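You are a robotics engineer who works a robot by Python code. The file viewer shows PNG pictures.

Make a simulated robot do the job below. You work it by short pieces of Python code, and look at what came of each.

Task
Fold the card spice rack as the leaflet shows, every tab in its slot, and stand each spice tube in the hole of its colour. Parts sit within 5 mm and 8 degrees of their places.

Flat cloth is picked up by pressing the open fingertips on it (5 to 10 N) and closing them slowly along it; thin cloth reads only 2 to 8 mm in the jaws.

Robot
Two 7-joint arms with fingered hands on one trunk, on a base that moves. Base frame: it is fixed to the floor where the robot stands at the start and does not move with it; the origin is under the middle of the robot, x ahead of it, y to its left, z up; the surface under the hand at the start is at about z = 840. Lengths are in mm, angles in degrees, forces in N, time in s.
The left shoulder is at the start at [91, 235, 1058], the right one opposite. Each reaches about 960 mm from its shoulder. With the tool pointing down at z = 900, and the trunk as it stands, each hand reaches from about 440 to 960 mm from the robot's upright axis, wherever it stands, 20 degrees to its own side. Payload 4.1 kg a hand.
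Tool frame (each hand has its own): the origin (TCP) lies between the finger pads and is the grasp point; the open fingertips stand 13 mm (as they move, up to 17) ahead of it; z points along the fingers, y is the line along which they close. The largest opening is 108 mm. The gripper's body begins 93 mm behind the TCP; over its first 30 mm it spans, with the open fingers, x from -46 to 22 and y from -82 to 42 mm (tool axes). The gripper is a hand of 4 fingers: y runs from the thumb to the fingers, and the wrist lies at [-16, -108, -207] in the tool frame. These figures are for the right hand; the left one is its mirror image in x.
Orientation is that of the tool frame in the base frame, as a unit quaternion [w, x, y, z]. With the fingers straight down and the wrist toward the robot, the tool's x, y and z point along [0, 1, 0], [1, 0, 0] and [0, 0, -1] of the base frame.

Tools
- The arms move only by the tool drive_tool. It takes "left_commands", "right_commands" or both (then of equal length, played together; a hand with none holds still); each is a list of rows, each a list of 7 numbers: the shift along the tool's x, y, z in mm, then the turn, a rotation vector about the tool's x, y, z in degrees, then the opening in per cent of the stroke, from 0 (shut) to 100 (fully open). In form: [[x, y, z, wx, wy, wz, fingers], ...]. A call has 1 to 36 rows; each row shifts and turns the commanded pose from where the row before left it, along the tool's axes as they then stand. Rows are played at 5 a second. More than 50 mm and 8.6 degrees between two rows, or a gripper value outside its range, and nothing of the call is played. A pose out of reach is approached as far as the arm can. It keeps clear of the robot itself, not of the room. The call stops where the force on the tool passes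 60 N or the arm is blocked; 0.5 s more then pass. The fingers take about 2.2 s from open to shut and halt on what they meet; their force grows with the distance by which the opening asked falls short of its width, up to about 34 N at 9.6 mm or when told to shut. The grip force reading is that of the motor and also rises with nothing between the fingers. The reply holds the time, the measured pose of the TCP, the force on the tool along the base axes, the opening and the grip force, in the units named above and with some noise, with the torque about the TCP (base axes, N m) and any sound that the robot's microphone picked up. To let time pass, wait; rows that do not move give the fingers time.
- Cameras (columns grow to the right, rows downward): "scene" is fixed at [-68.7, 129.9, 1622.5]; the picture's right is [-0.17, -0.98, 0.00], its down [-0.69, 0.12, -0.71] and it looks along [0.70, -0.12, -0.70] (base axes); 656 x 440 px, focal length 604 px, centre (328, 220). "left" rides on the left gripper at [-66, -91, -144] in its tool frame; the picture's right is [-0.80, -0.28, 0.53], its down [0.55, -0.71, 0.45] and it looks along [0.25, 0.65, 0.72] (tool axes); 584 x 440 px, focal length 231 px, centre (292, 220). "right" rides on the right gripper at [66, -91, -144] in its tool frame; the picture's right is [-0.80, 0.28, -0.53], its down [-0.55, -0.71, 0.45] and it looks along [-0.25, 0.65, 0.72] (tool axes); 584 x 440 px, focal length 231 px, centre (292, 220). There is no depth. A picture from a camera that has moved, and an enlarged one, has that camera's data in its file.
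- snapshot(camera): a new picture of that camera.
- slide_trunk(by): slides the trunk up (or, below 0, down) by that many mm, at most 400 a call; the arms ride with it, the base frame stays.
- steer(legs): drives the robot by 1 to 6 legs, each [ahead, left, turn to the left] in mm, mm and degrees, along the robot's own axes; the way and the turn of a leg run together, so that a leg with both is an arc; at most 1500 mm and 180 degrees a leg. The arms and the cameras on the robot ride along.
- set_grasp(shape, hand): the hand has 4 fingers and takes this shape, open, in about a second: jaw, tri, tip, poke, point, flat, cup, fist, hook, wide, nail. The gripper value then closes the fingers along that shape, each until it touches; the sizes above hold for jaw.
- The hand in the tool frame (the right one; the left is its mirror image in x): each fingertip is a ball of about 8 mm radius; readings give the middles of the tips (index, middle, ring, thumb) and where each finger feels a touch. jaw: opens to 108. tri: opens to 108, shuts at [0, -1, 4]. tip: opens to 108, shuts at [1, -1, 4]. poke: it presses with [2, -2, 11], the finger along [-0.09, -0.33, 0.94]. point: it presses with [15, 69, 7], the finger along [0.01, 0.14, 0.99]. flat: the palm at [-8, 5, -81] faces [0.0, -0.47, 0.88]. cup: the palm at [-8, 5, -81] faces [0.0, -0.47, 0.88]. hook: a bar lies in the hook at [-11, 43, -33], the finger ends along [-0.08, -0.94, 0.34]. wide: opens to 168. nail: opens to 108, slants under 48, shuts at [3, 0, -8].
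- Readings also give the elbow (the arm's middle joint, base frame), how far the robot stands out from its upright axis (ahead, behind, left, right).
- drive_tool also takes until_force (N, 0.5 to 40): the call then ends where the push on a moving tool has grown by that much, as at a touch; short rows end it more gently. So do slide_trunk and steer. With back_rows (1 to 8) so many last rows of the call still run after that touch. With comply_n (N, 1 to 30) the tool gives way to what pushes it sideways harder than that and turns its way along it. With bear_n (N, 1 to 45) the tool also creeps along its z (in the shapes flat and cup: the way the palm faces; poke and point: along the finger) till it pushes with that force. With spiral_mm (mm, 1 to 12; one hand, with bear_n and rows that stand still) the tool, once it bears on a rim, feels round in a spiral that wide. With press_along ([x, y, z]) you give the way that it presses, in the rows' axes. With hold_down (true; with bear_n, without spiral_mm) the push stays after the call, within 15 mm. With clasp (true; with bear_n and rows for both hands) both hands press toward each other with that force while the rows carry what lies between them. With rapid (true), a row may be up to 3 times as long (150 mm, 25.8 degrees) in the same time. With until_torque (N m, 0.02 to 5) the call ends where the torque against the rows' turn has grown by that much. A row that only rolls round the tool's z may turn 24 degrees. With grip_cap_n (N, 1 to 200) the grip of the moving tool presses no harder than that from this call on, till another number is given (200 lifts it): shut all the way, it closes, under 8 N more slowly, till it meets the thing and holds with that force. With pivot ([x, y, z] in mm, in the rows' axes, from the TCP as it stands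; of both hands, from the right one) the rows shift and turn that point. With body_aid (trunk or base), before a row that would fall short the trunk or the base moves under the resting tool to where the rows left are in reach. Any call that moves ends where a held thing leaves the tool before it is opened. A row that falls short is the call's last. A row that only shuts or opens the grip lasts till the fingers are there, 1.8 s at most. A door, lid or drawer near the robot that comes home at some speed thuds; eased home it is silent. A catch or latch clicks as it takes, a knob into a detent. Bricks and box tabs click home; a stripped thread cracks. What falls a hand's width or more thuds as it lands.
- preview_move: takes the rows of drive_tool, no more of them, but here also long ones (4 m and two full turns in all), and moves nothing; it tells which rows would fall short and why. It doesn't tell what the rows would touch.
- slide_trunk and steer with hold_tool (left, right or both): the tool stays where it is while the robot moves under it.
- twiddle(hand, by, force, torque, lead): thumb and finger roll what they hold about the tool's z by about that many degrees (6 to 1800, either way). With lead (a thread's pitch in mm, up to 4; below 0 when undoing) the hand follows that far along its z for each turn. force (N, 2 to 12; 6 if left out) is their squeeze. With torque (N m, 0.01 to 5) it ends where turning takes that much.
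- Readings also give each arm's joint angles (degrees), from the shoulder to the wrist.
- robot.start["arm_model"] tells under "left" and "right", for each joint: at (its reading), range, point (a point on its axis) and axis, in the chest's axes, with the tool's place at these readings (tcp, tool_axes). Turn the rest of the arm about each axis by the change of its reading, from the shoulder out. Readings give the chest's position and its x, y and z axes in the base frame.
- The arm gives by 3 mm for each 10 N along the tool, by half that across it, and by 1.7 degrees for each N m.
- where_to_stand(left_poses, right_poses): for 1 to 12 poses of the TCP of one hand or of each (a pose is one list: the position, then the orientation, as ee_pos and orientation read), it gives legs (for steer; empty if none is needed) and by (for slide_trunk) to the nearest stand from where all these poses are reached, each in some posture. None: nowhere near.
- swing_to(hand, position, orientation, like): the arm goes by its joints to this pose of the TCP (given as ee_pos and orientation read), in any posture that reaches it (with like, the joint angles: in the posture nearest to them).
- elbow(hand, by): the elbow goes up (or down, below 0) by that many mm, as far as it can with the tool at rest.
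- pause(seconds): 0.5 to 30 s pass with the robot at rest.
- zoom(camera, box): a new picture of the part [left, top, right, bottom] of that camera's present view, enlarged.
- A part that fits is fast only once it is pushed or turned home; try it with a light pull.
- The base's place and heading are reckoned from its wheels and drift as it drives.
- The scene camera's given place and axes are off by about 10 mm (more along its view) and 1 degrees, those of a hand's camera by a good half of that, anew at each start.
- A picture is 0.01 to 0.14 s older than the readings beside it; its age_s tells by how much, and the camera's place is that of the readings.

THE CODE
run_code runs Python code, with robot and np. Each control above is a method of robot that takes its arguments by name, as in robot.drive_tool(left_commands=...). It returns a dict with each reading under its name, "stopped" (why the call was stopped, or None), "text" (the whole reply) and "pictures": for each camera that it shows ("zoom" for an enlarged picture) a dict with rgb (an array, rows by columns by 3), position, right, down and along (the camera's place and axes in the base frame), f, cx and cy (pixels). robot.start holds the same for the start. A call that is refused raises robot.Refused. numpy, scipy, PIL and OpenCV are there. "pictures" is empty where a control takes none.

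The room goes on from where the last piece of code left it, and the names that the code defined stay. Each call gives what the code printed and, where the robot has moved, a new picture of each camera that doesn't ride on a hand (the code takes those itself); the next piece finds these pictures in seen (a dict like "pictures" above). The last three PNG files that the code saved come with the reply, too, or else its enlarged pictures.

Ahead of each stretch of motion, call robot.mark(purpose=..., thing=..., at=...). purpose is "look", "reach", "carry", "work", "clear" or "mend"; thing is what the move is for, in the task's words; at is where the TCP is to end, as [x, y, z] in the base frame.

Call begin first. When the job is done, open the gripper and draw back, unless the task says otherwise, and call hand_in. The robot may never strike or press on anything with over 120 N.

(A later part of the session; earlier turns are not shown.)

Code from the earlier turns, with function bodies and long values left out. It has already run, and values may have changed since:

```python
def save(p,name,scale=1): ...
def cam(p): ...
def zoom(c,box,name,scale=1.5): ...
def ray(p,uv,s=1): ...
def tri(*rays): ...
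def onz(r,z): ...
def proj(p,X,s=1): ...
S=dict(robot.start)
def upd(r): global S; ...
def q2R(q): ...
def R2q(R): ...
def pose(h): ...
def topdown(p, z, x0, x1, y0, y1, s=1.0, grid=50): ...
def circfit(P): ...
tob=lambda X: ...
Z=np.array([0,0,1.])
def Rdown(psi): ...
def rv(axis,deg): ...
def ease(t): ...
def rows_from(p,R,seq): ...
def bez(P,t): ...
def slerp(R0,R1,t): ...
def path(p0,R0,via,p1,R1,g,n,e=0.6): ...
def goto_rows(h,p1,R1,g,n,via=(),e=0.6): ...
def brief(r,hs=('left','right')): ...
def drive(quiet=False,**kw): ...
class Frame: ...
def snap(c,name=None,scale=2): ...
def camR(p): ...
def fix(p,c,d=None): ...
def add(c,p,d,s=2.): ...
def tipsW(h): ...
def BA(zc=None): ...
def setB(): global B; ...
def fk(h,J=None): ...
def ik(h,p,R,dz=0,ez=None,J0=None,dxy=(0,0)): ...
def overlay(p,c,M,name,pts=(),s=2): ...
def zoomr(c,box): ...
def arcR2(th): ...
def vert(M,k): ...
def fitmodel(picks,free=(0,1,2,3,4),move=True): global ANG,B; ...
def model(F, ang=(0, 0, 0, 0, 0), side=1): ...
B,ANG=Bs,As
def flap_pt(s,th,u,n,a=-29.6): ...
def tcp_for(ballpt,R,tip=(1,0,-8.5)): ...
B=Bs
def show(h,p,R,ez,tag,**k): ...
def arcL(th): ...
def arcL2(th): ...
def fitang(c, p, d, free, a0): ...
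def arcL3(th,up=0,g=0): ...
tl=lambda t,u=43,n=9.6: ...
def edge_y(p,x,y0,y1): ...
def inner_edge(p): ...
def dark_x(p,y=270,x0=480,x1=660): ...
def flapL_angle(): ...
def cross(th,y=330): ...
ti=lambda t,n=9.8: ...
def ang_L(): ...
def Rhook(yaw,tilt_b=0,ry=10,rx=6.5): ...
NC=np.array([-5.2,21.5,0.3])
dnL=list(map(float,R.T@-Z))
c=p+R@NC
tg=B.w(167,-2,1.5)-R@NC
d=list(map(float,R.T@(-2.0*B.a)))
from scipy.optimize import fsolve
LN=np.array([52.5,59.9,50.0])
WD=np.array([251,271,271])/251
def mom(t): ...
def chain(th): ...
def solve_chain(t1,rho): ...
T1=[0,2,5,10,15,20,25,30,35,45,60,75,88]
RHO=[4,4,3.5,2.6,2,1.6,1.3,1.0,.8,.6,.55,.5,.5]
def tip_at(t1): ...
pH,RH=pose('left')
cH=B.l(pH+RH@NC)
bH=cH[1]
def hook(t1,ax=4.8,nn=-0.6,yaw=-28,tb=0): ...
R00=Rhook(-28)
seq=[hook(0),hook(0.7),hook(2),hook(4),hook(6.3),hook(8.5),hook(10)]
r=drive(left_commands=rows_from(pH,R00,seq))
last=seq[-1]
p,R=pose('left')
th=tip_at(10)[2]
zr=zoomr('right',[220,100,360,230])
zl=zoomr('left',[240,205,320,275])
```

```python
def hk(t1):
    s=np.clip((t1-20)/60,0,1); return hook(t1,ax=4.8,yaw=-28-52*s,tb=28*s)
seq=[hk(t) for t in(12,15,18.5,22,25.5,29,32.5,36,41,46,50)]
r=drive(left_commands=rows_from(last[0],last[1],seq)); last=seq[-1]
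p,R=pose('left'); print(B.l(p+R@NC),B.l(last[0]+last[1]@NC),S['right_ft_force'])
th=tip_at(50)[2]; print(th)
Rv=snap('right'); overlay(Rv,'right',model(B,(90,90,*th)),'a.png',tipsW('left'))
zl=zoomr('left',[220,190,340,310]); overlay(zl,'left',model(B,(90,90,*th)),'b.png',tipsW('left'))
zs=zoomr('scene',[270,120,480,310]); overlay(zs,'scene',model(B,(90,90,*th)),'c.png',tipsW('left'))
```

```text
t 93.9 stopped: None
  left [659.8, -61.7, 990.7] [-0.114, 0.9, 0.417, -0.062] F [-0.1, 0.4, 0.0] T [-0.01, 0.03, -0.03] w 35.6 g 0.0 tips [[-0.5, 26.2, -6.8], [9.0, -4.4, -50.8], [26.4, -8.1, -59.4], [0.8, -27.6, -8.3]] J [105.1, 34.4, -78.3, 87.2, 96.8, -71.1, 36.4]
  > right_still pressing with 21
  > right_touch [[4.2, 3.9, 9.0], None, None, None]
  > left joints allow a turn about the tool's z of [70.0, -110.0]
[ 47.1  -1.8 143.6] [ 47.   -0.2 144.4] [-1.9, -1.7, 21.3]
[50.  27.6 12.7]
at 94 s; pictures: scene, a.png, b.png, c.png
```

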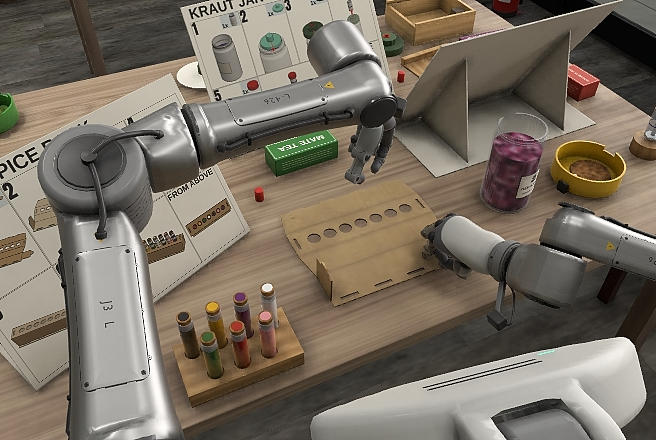

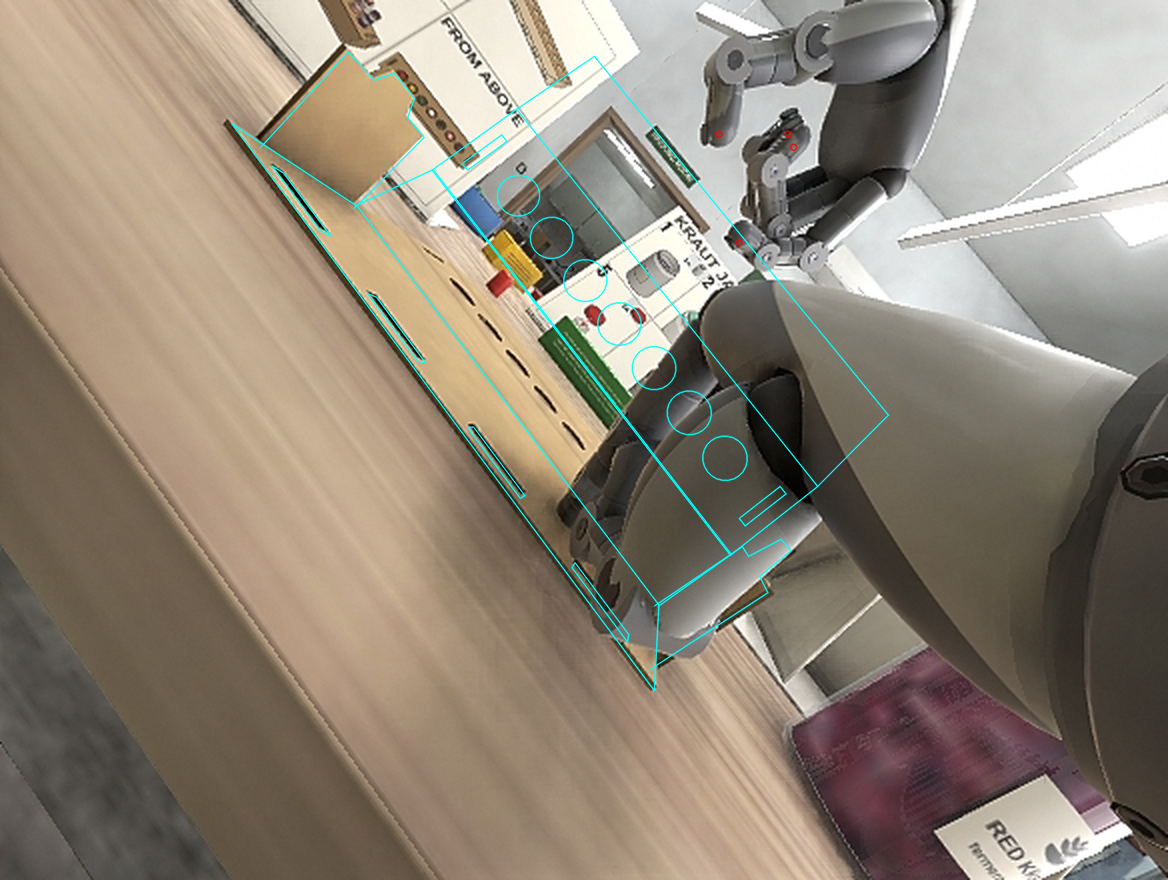

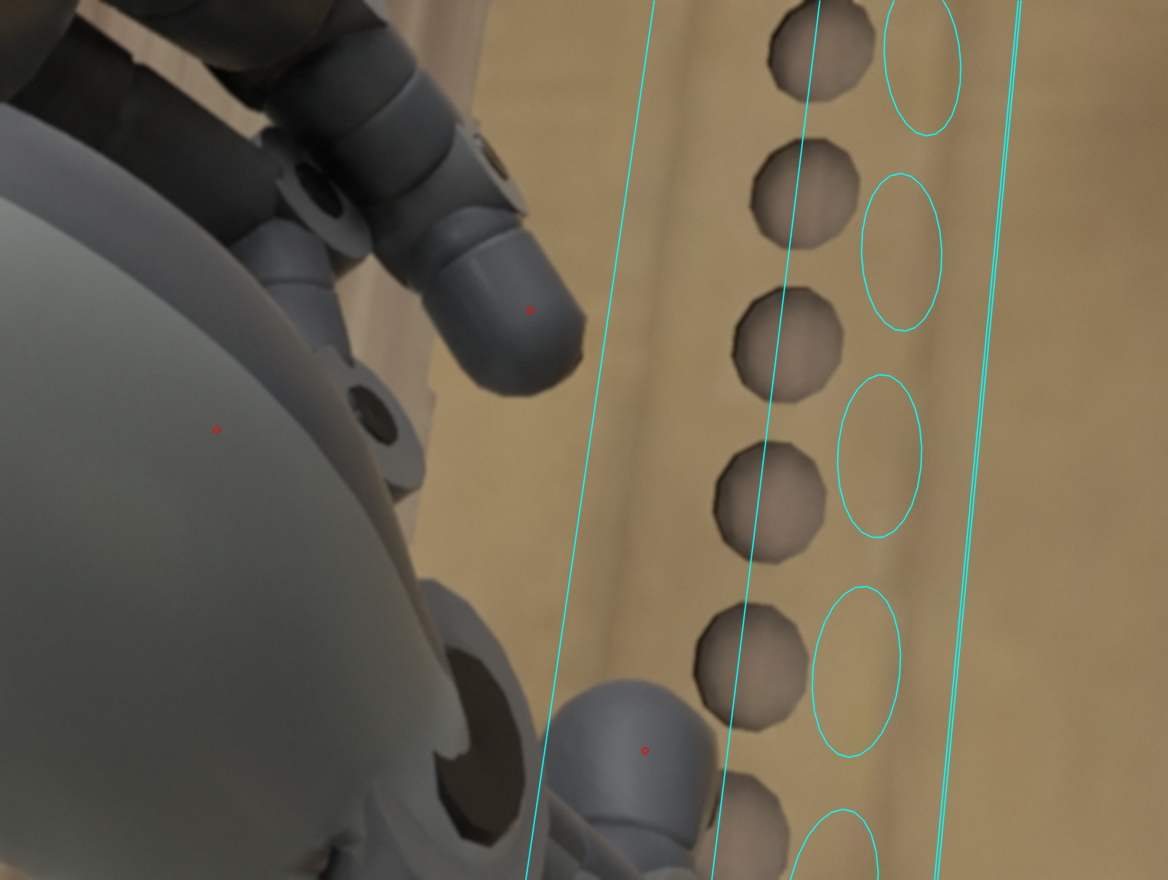

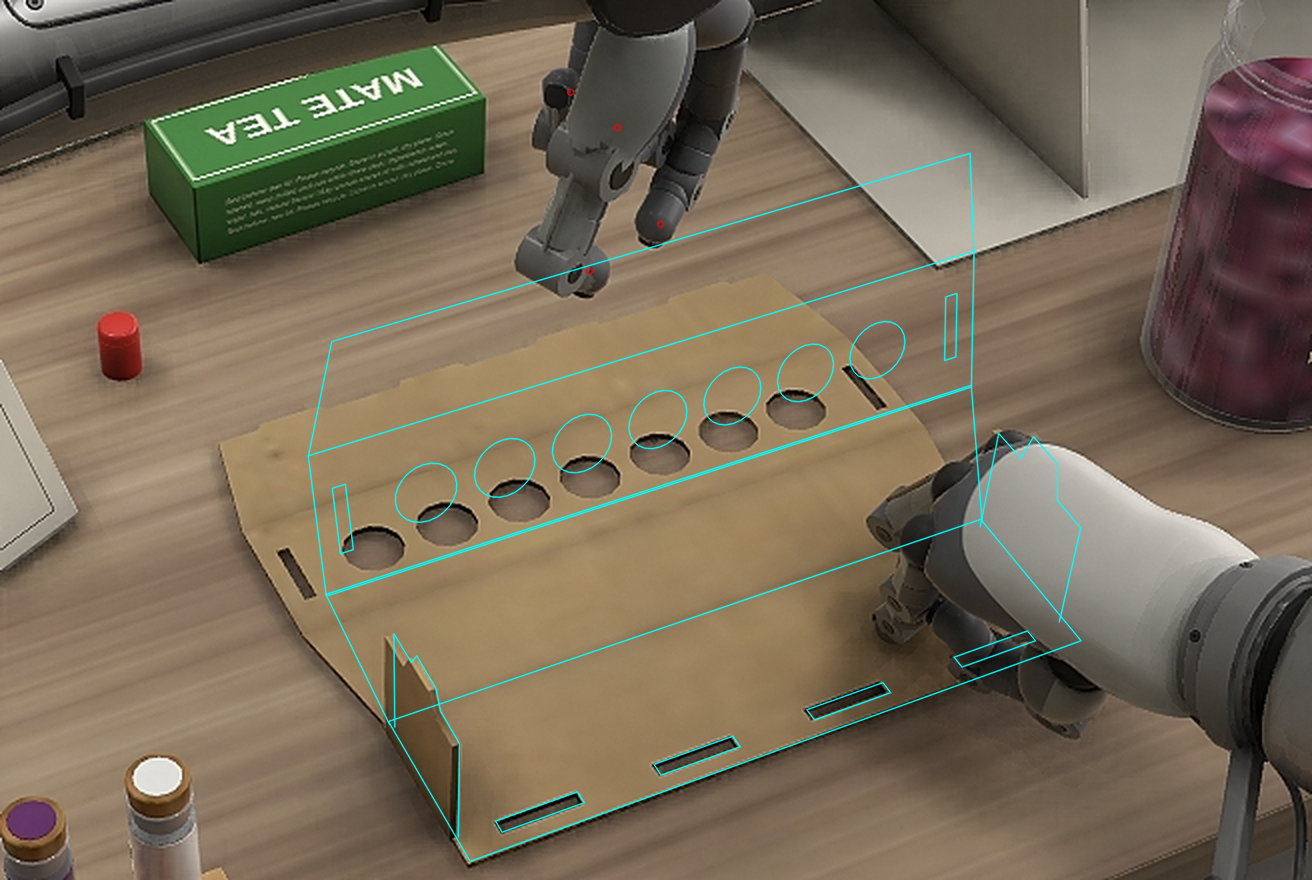

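```python
robot.mark(purpose='mend',thing='hook the far edge of the card sheet again',at=list(B.w(148,10,5)))
p,R=pose('left'); Rk=Rhook(-28); pk=B.w(167.5,-1,4)-Rk@NC
r=drive(left_commands=rows_from(p,R,path(p,R,[B.w(150,10,110)],pk,Rk,34,10)),quiet=True)
p,R=pose('left'); dnL=list(map(float,R.T@-Z)); print(B.l(p+R@NC))
tg=B.w(167.5,-1,0.5)-R@NC
r=drive(left_commands=rows_from(p,R,[(tg,R,34)])+[[0,0,0,0,0,0,34]]*2,bear_n=2,press_along=dnL,quiet=True)
p,R=pose('left'); c=B.l(p+R@NC); print(c,S['left_ft_force'])
d=list(map(float,R.T@(-(c[0]-159.5)/4*B.a)))
r=drive(left_commands=[d+[0,0,0,34]]*4+[[0,0,0,0,0,0,34]]*1,bear_n=2,press_along=dnL)
pH,RH=pose('left'); cH=B.l(pH+RH@NC); bH=cH[1]; print(cH)
seq=[hook(0),hook(0.7),hook(2),hook(4),hook(6.3),hook(8.5),hook(10),hook(10.5)]
r=drive(left_commands=rows_from(pH,R00,seq)); last=seq[-1]
p,R=pose('left'); print(B.l(p+R@NC),B.l(last[0]+last[1]@NC))
zr=zoomr('right',[220,100,360,230]); overlay(zr,'right',{},'a.png',tipsW('left'))
```

```text
[167.4  -1.3   2.1]
[166.5   0.1  -0.2] [0.3, -1.0, 2.5]
t 98.5 stopped: None
  left [762.1, -39.8, 845.9] [-0.096, 0.777, 0.622, 0.032] F [2.4, 1.8, 4.6] T [-0.05, -0.09, 0.04] w 37.5 g 0.1 tips [[0.6, 28.2, -7.3], [9.0, -4.4, -50.8], [26.4, -8.1, -59.4], [0.8, -27.6, -8.3]] J [98.3, 24.5, -94.7, 77.1, 71.4, -64.9, 64.9]
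  > left_touch [[-3.3, 26.2, 2.1], None, None, None]
  > right_still pressing with 21
  > right_touch [[3.9, 3.6, 8.4], None, None, None]
  > left joints allow a turn about the tool's z of [70.0, -70.0]
[160.7  -0.5   1. ]
t 100.6 stopped: None
  left [754.2, -40.7, 887.4] [-0.097, 0.776, 0.623, 0.033] F [10.2, 3.6, 2.7] T [-0.03, -0.13, 0.16] w 37.7 g 0.0 tips [[-0.9, 26.6, -8.1], [9.0, -4.4, -50.8], [26.4, -8.1, -59.4], [0.8, -27.6, -8.3]] J [101.1, 26.2, -92.2, 79.2, 73.6, -68.3, 64.3]
  > left_touch [[-3.7, 25.2, 1.2], None, None, None]
  > right_still pressing with 21
  > right_touch [[3.0, 2.6, 9.2], None, None, None]
  > left joints allow a turn about the tool's z of [70.0, -70.0]
[152.9   0.7  42.5] [151.5  -0.5  42.8]
at 101 s; pictures: scene, a.png
```

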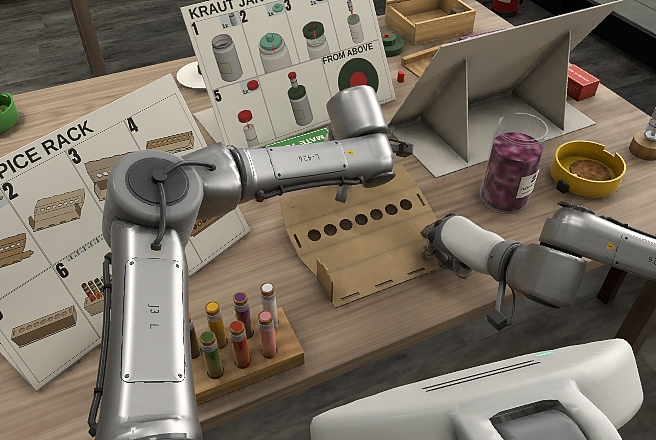

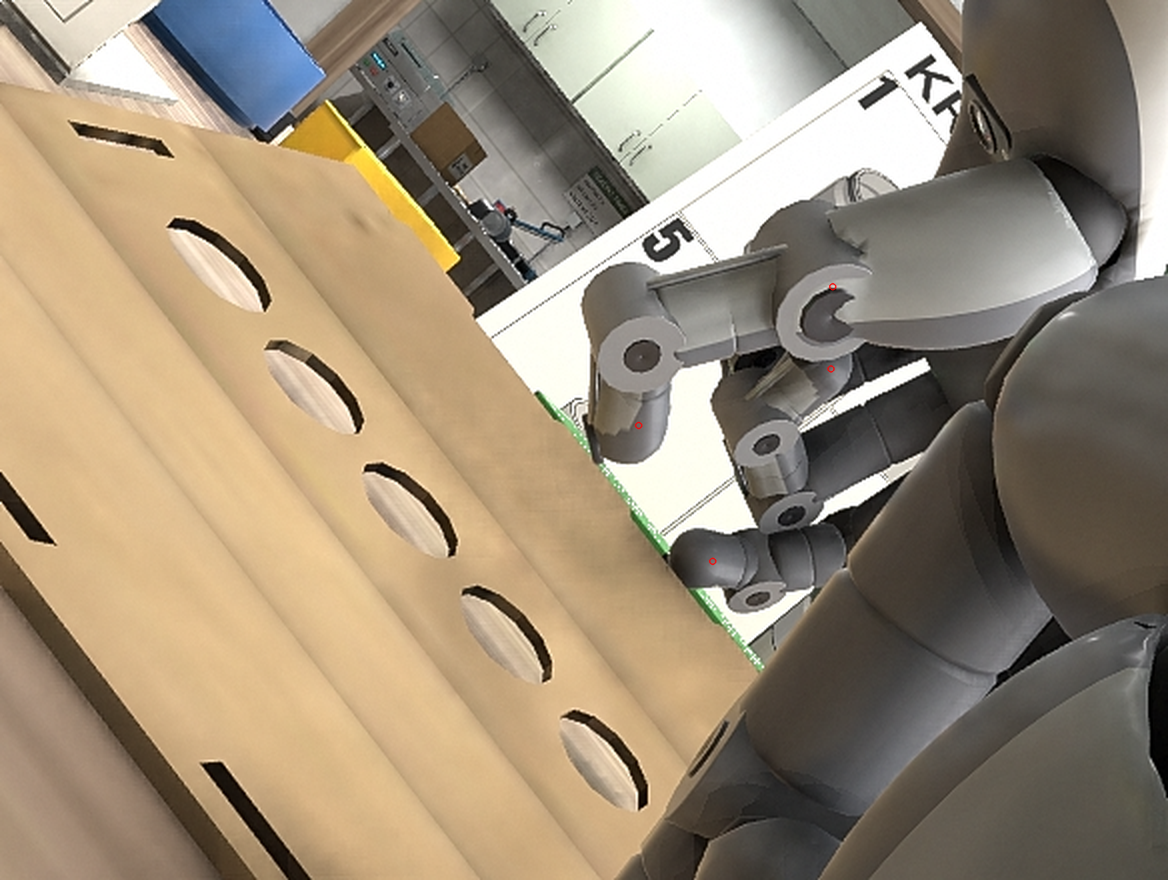

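```python
seq=[hook(9.5,4.4),hook(8,3.8),hook(6.5,3.3),hook(5.2,2.8),hook(4.2,2.2),hook(3.6,1.4),hook(3.3,0),hook(3.2,-2),hook(3.2,-5)]
r=drive(left_commands=rows_from(last[0],last[1],seq)); last=seq[-1]
p,R=pose('left'); print(B.l(p+R@NC),B.l(last[0]+last[1]@NC))
zr=zoomr('right',[190,100,330,230]); overlay(zr,'right',model(B,ANG),'a.png',tipsW('left'))
zs=zoomr('scene',[270,190,350,280]); overlay(zs,'scene',model(B,ANG),'c.png')
```

```text
t 102.9 stopped: None
  left [766.7, -39.5, 855.3] [-0.097, 0.778, 0.62, 0.032] F [1.6, 0.1, -0.2] T [-0.02, -0.01, 0.02] w 34.3 g 0.0 tips [[-2.2, 21.4, -8.3], [9.0, -4.4, -50.8], [26.4, -8.1, -59.4], [0.8, -27.6, -8.3]] J [98.1, 24.3, -93.6, 75.5, 72.1, -65.4, 63.0]
  > left_touch [[-4.9, 18.3, -1.0], None, None, None]
  > right_still pressing with 21
  > right_touch [[3.8, 3.7, 8.0], None, None, None]
  > left joints allow a turn about the tool's z of [70.0, -60.0]
[165.2  -1.4  10.4] [167.   -0.5  11.4]
at 103 s; pictures: scene, a.png, c.png
```

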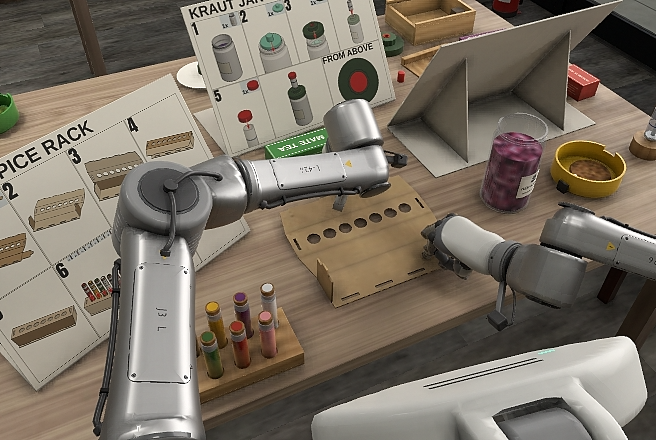

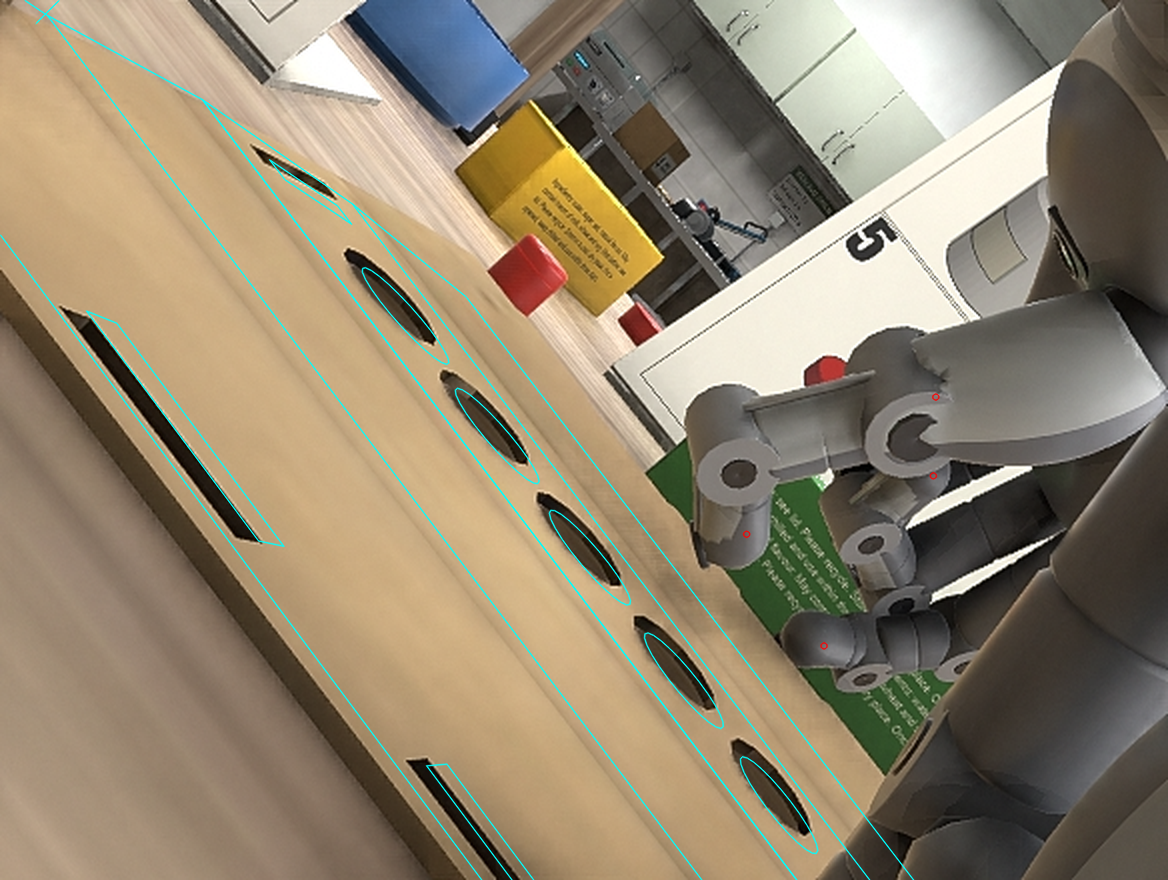

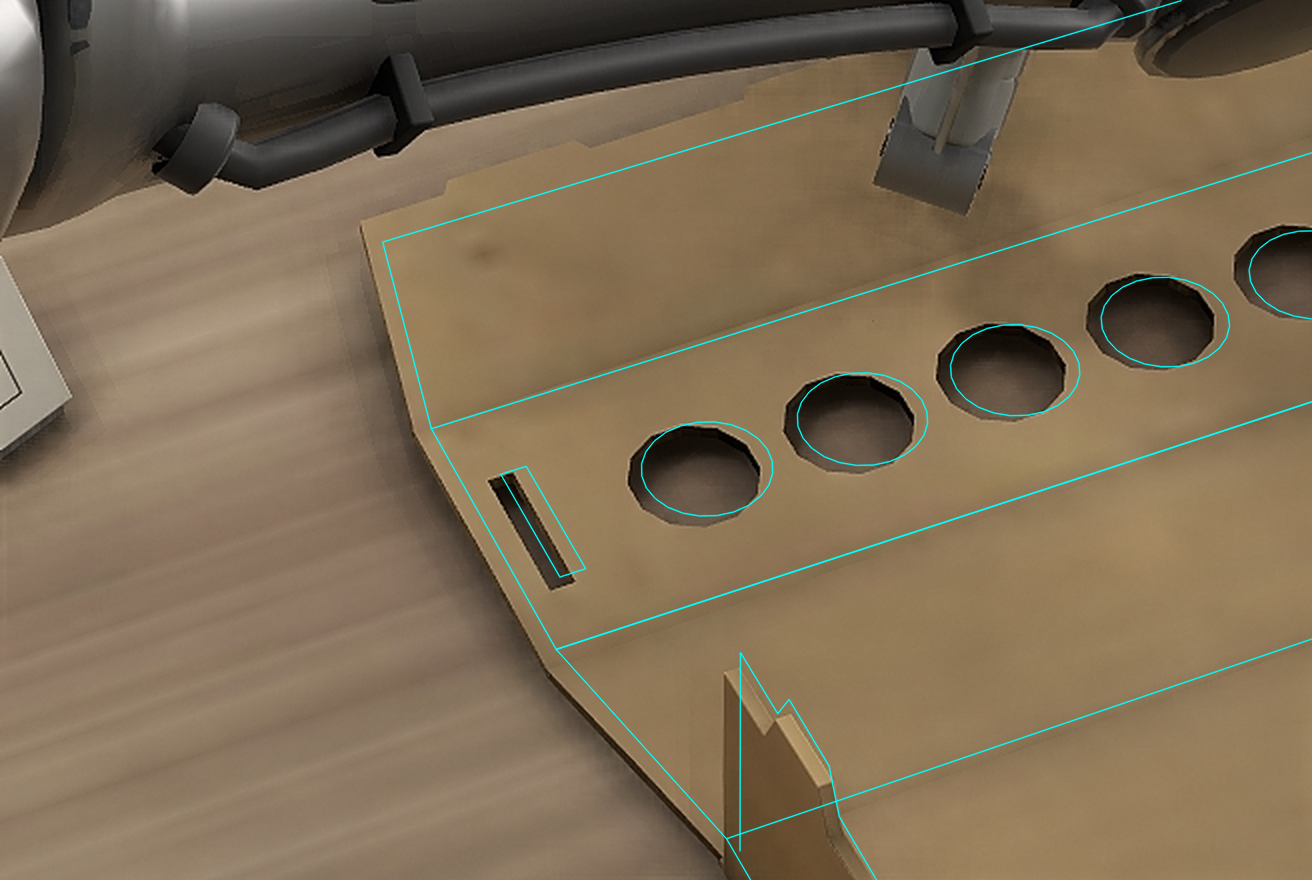

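```python
seq=[(last[0]+d*B.a+0.3*Z,last[1],34) for d in(1.5,3.5,7)]
r=drive(left_commands=rows_from(last[0],last[1],seq)); last=seq[-1]
p,R=pose('left'); print(B.l(p+R@NC),B.l(last[0]+last[1]@NC))
zr=zoomr('right',[190,100,330,230]); overlay(zr,'right',model(B,ANG),'a.png',tipsW('left'))
zs=zoomr('scene',[270,190,420,310]); overlay(zs,'scene',model(B,ANG),'c.png')
Lv=snap('left'); overlay(Lv,'left',model(B,ANG),'l.png',tipsW('left'))
```

```text
t 103.9 stopped: None
  left [773.1, -37.8, 854.3] [-0.097, 0.778, 0.62, 0.032] F [0.8, -0.2, 0.3] T [0.01, -0.01, 0.0] w 36.7 g 0.0 tips [[-1.5, 25.3, -8.4], [9.0, -4.4, -50.8], [26.4, -8.1, -59.4], [0.8, -27.6, -8.3]] J [97.9, 23.8, -93.5, 73.7, 72.5, -65.1, 61.5]
  > right_still pressing with 21
  > right_touch [[4.5, 4.0, 9.4], None, None, None]
  > left joints allow a turn about the tool's z of [60.0, -60.0]
[171.8  -1.4   9.4] [174.   -0.5  11.7]
at 104 s; pictures: scene, a.png, c.png, l.png
```

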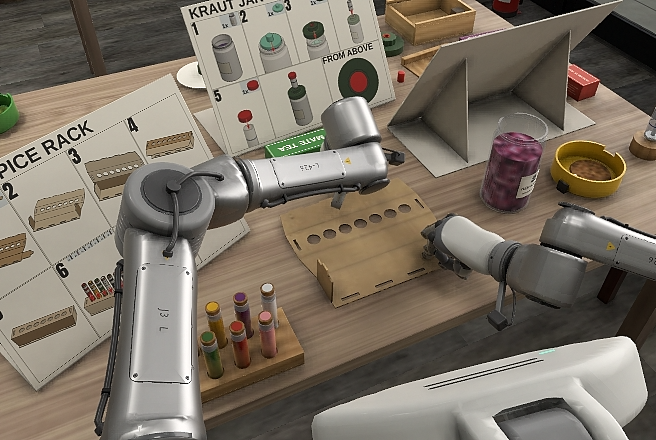

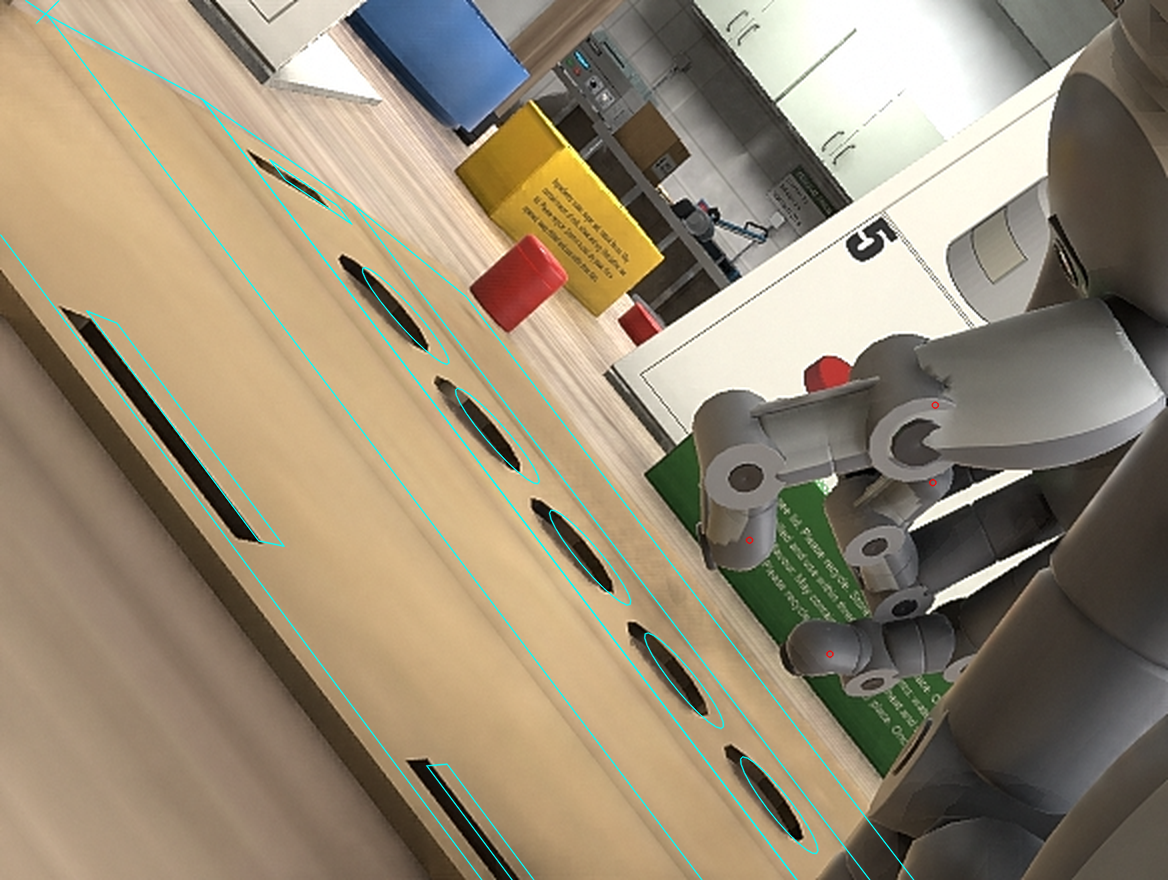

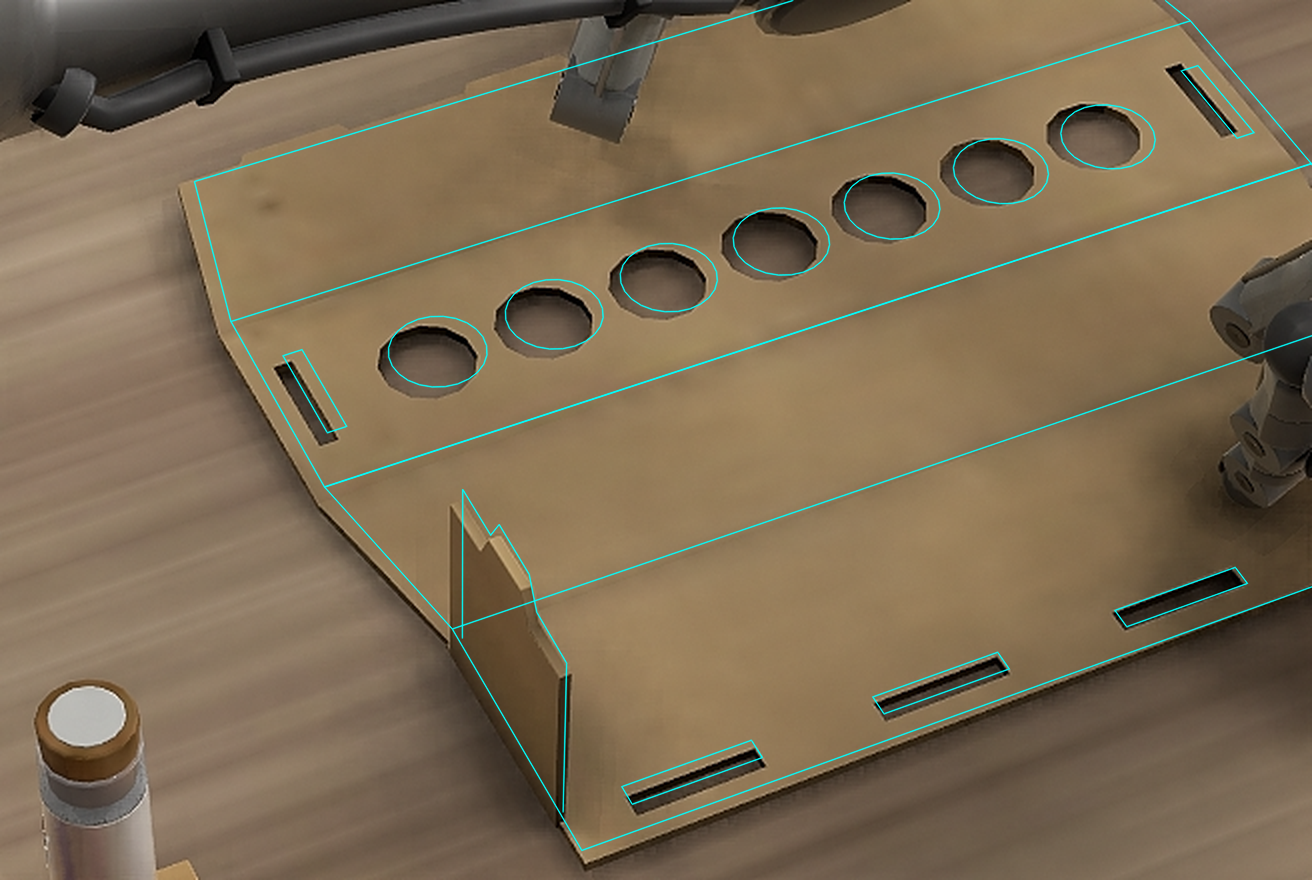

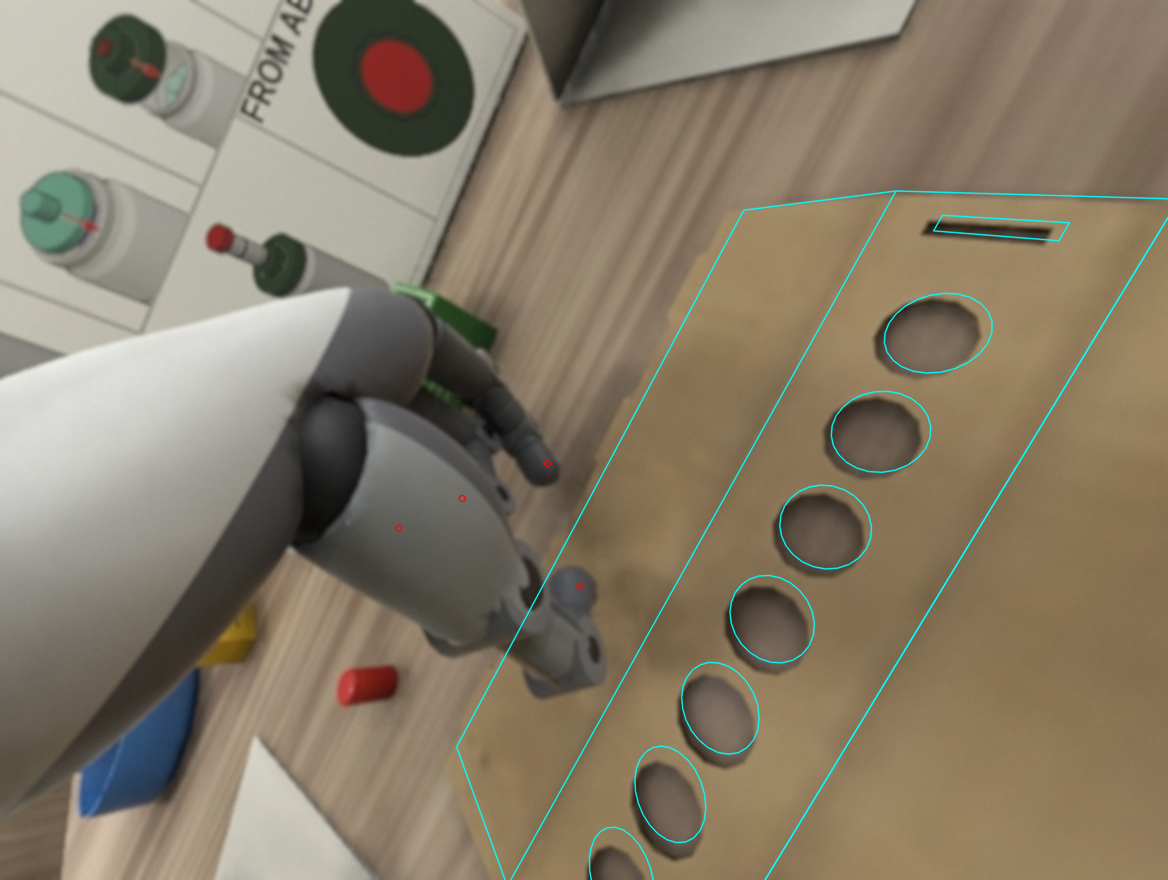

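```python
fitmodel([('scene',zs,{'FL':(587,860),'FEl':(179,186),'TFl':(221,334),'BTl':(321,504),'H0':(428,361),'H1':(544,322),'H2':(658,284),'H3':(770,246),'H4':(880,208),'H5':(988,172),'H6':(1094,136),'s00':(627,797),'s02':(765,765),'s10':(877,704),'s12':(1011,672),'s20':(1116,613),'s22':(1248,581)}),
 ('left',Lv,{'FEr':(732,210),'H6':(928,338),'H5':(873,438),'H4':(819,535),'H3':(767,630),'H2':(717,722),'H1':(668,810),'FEl':(448,757)}),
 ('right',zr,{'FEl':(446,272),'H0':(384,302),'H1':(478,424),'H2':(573,546),'H3':(668,669),'H4':(764,793)})],free=(2,3,4))
print(B.l(vert(model(B,ANG),'FEl')))
```

```text
B [625.1 -87.9 841.3] 15.64 ang [90.5 90.6 -1.5  3.5  0. ] res mm [-0.1  0.2  0.7  0.3  0.2 -0.4 -0.2 -0.2  0.5  0.4  0.5  0.4  0.5  0.3  0.4  0.4  0.4  0.7  0.4  0.6  0.4  0.7 -0.5 -0.2 -0.  -0.  -0.7 -0.4 -0.3  0.1 -0.5
 -0.2 -0.6  0.6  0.2  3.  -0.8  1.6 -0.5  0.8 -0.1  0.3  0.1 -0.5  0.2 -1.2  0.4 -1.4  1.2  3.4  3.4  0.3  1.6  0.1  1.3 -0.1  1.1 -0.   1.   0.   0.9  0.1]
[162.2 125.4   4.5]
at 104 s; pictures: none, as the robot has not moved
```

```python
IB=np.array([-1.0,25.5,-8.0])
p,R=pose('left'); dnL=list(map(float,R.T@-Z)); print(B.l(p+R@IB))
Rk=Rhook(-28); tg=B.w(173,0,9.3)-Rk@IB
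r=drive(left_commands=rows_from(p,R,path(p,R,[],tg,Rk,34,3,e=0))+[[0,0,0,0,0,0,34]]*2,bear_n=1.5,press_along=dnL,quiet=True)
p,R=pose('left'); c=B.l(p+R@IB); print(c,S['left_ft_force'])
d=list(map(float,R.T@(-(c[0]-165.5)/4*B.a)))
r=drive(left_commands=[d+[0,0,0,34]]*4+[[0,0,0,0,0,0,34]]*1,bear_n=1.5,press_along=dnL)
p,R=pose('left'); c=B.l(p+R@IB); print(c,np.array(S['left_ft_force'])@B.a)
zl=zoomr('left',[240,205,320,275]); overlay(zl,'left',model(B,ANG),'b.png',tipsW('left'))
zr=zoomr('right',[260,160,330,220]); overlay(zr,'right',{},'a.png',tipsW('left'))
```

```text
[178.   -6.   17.8]
[173.6   0.7   7.6] [1.4, -0.6, 2.1]
t 106.9 stopped: None
  left [759.9, -34.4, 845.6] [-0.097, 0.771, 0.629, 0.031] F [1.8, 0.4, 1.2] T [0.0, -0.06, 0.01] w 37.0 g 0.1 tips [[-1.6, 26.6, -7.0], [9.0, -4.4, -50.8], [26.4, -8.1, -59.4], [0.8, -27.6, -8.3]] J [97.3, 25.0, -93.9, 78.0, 70.2, -66.1, 66.2]
  > left_touch [[-4.5, 24.9, 1.4], None, None, None]
  > right_still pressing with 21
  > right_touch [[4.2, 5.4, 11.7], None, None, None]
  > left joints allow a turn about the tool's z of [70.0, -70.0]
[166.6   1.3   9.1] 1.841183897837397
at 107 s; pictures: scene, b.png, a.png
```

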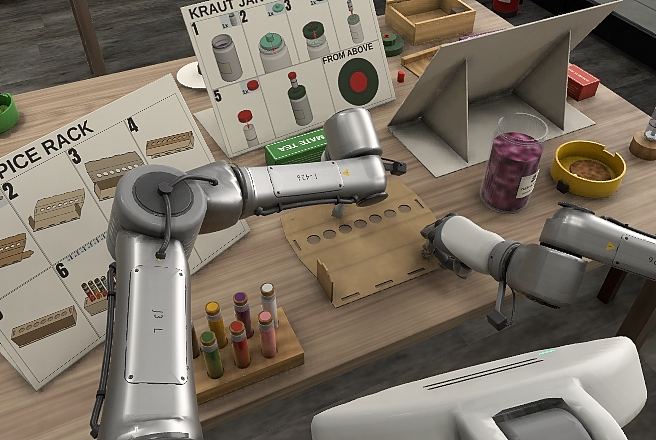

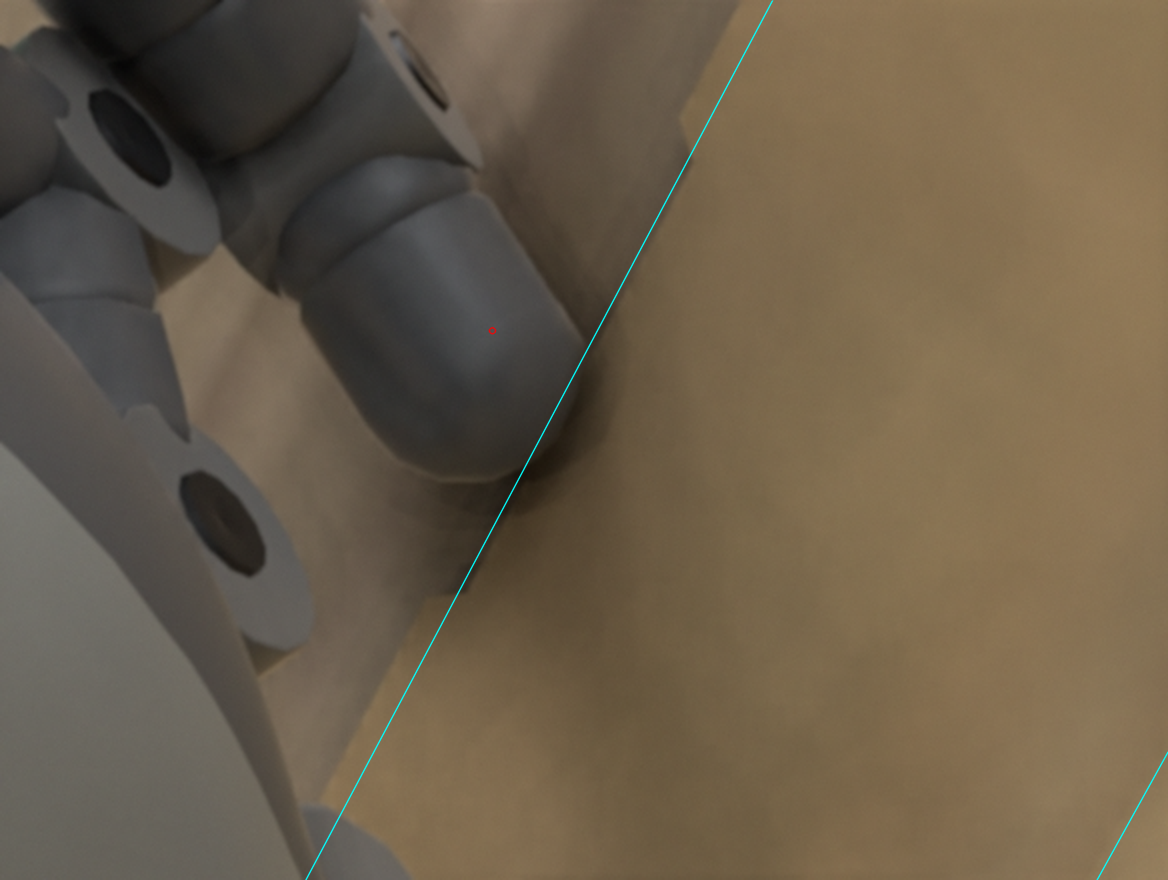

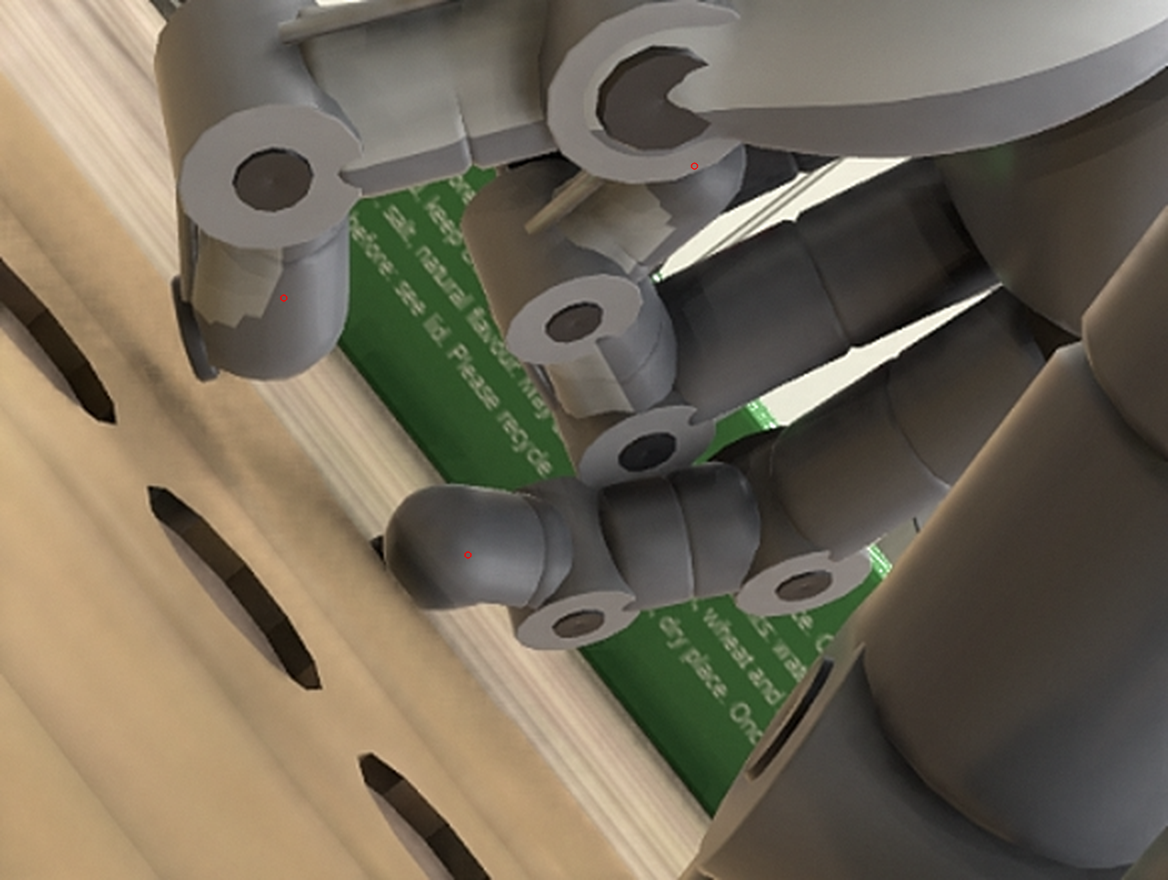

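```python
robot.mark(purpose='mend',thing='tip the blank by its right flap to get under the sheet',at=list(B.w(-58,-126,65)))
pl,Rl=pose('left'); pr,Rr=pose('right'); PB=np.array([2.0,2.5,3.8])
Rl2=Rdown(B.psi); pl2=B.w(140,10,36)
Rh=rv(B.b,-30)@Rdown(B.psi+22); pr2=B.w(-56,-125.6,73)-Rh@PB
sl_=path(pl,Rl,[pl+10*B.a+12*Z],pl2,Rl2,34,9); sr_=path(pr,Rr,[pr+75*Z,pr2+25*Z+25*B.b],pr2,Rh,100,9)
r=drive(left_commands=rows_from(pl,Rl,sl_),right_commands=rows_from(pr,Rr,sr_))
r=upd(robot.set_grasp(shape='hook',hand='left')); brief(r,['left'])
print([B.l(t) for t in tipsW('left')],[B.l(t) for t in tipsW('right')])
Rv=snap('right'); overlay(Rv,'right',model(B,(90.5,90.5,0,0,0)),'r.png',tipsW('left'))
Lv=snap('left'); overlay(Lv,'left',model(B,(90.5,90.5,0,0,0)),'l.png',tipsW('left'))
zs=zoomr('scene',[400,185,490,275]); overlay(zs,'scene',model(B,(90.5,90.5,0,0,0)),'c.png',tipsW('right'))
```

```text
t 110.0 stopped: None
  left [756.5, -42.3, 874.8] [-0.001, 0.606, 0.795, 0.001] F [-0.5, 1.1, -0.3] T [0.02, 0.01, -0.01] w 36.5 g 0.1 tips [[-1.2, 26.4, -7.2], [9.0, -4.4, -50.8], [26.4, -8.1, -59.4], [0.8, -27.6, -8.3]] J [99.3, 25.8, -92.6, 82.8, 65.6, -76.2, 99.1]
  right [605.6, -226.8, 907.3] [0.191, 0.429, 0.867, 0.169] F [0.3, 0.2, -0.4] T [0.02, 0.03, -0.01] w 0.1 g 0.1 tips [[2.5, -0.6, 3.7], [-9.7, -3.8, -51.0], [-26.6, -7.5, -58.7], [5.7, -3.0, -43.4]] J [50.7, 83.6, -44.0, 120.1, -119.4, 32.6, -155.6]
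  > left joints allow a turn about the tool's z of [110.0, -60.0]
  > right joints allow a turn about the tool's z of [350.0, 0.0]
t 111.6 stopped: None
  left [756.5, -42.1, 874.6] [-0.002, 0.606, 0.795, 0.001] F [-0.2, 1.3, -0.1] T [0.01, -0.01, 0.0] w 40.0 g 0.1 tips [[-9.6, 51.2, -12.7], [10.3, 40.5, -11.2], [30.8, 35.7, -14.6], [-11.3, 44.1, -20.5]] J [99.3, 25.8, -92.6, 82.8, 65.6, -76.2, 99.1]
[array([190. ,  -1.2,  45.9]), array([179.4,  18.7,  44.5]), array([174.7,  39.2,  48. ]), array([182.9,  -2.9,  53.7])] [array([ -55.7, -126.4,   61.9]), array([ -81.4, -138.7,  110.3]), array([ -82.7, -155.8,  118.5]), array([ -81.9, -124.1,  101.2])]
at 112 s; pictures: scene, r.png, l.png, c.png
```

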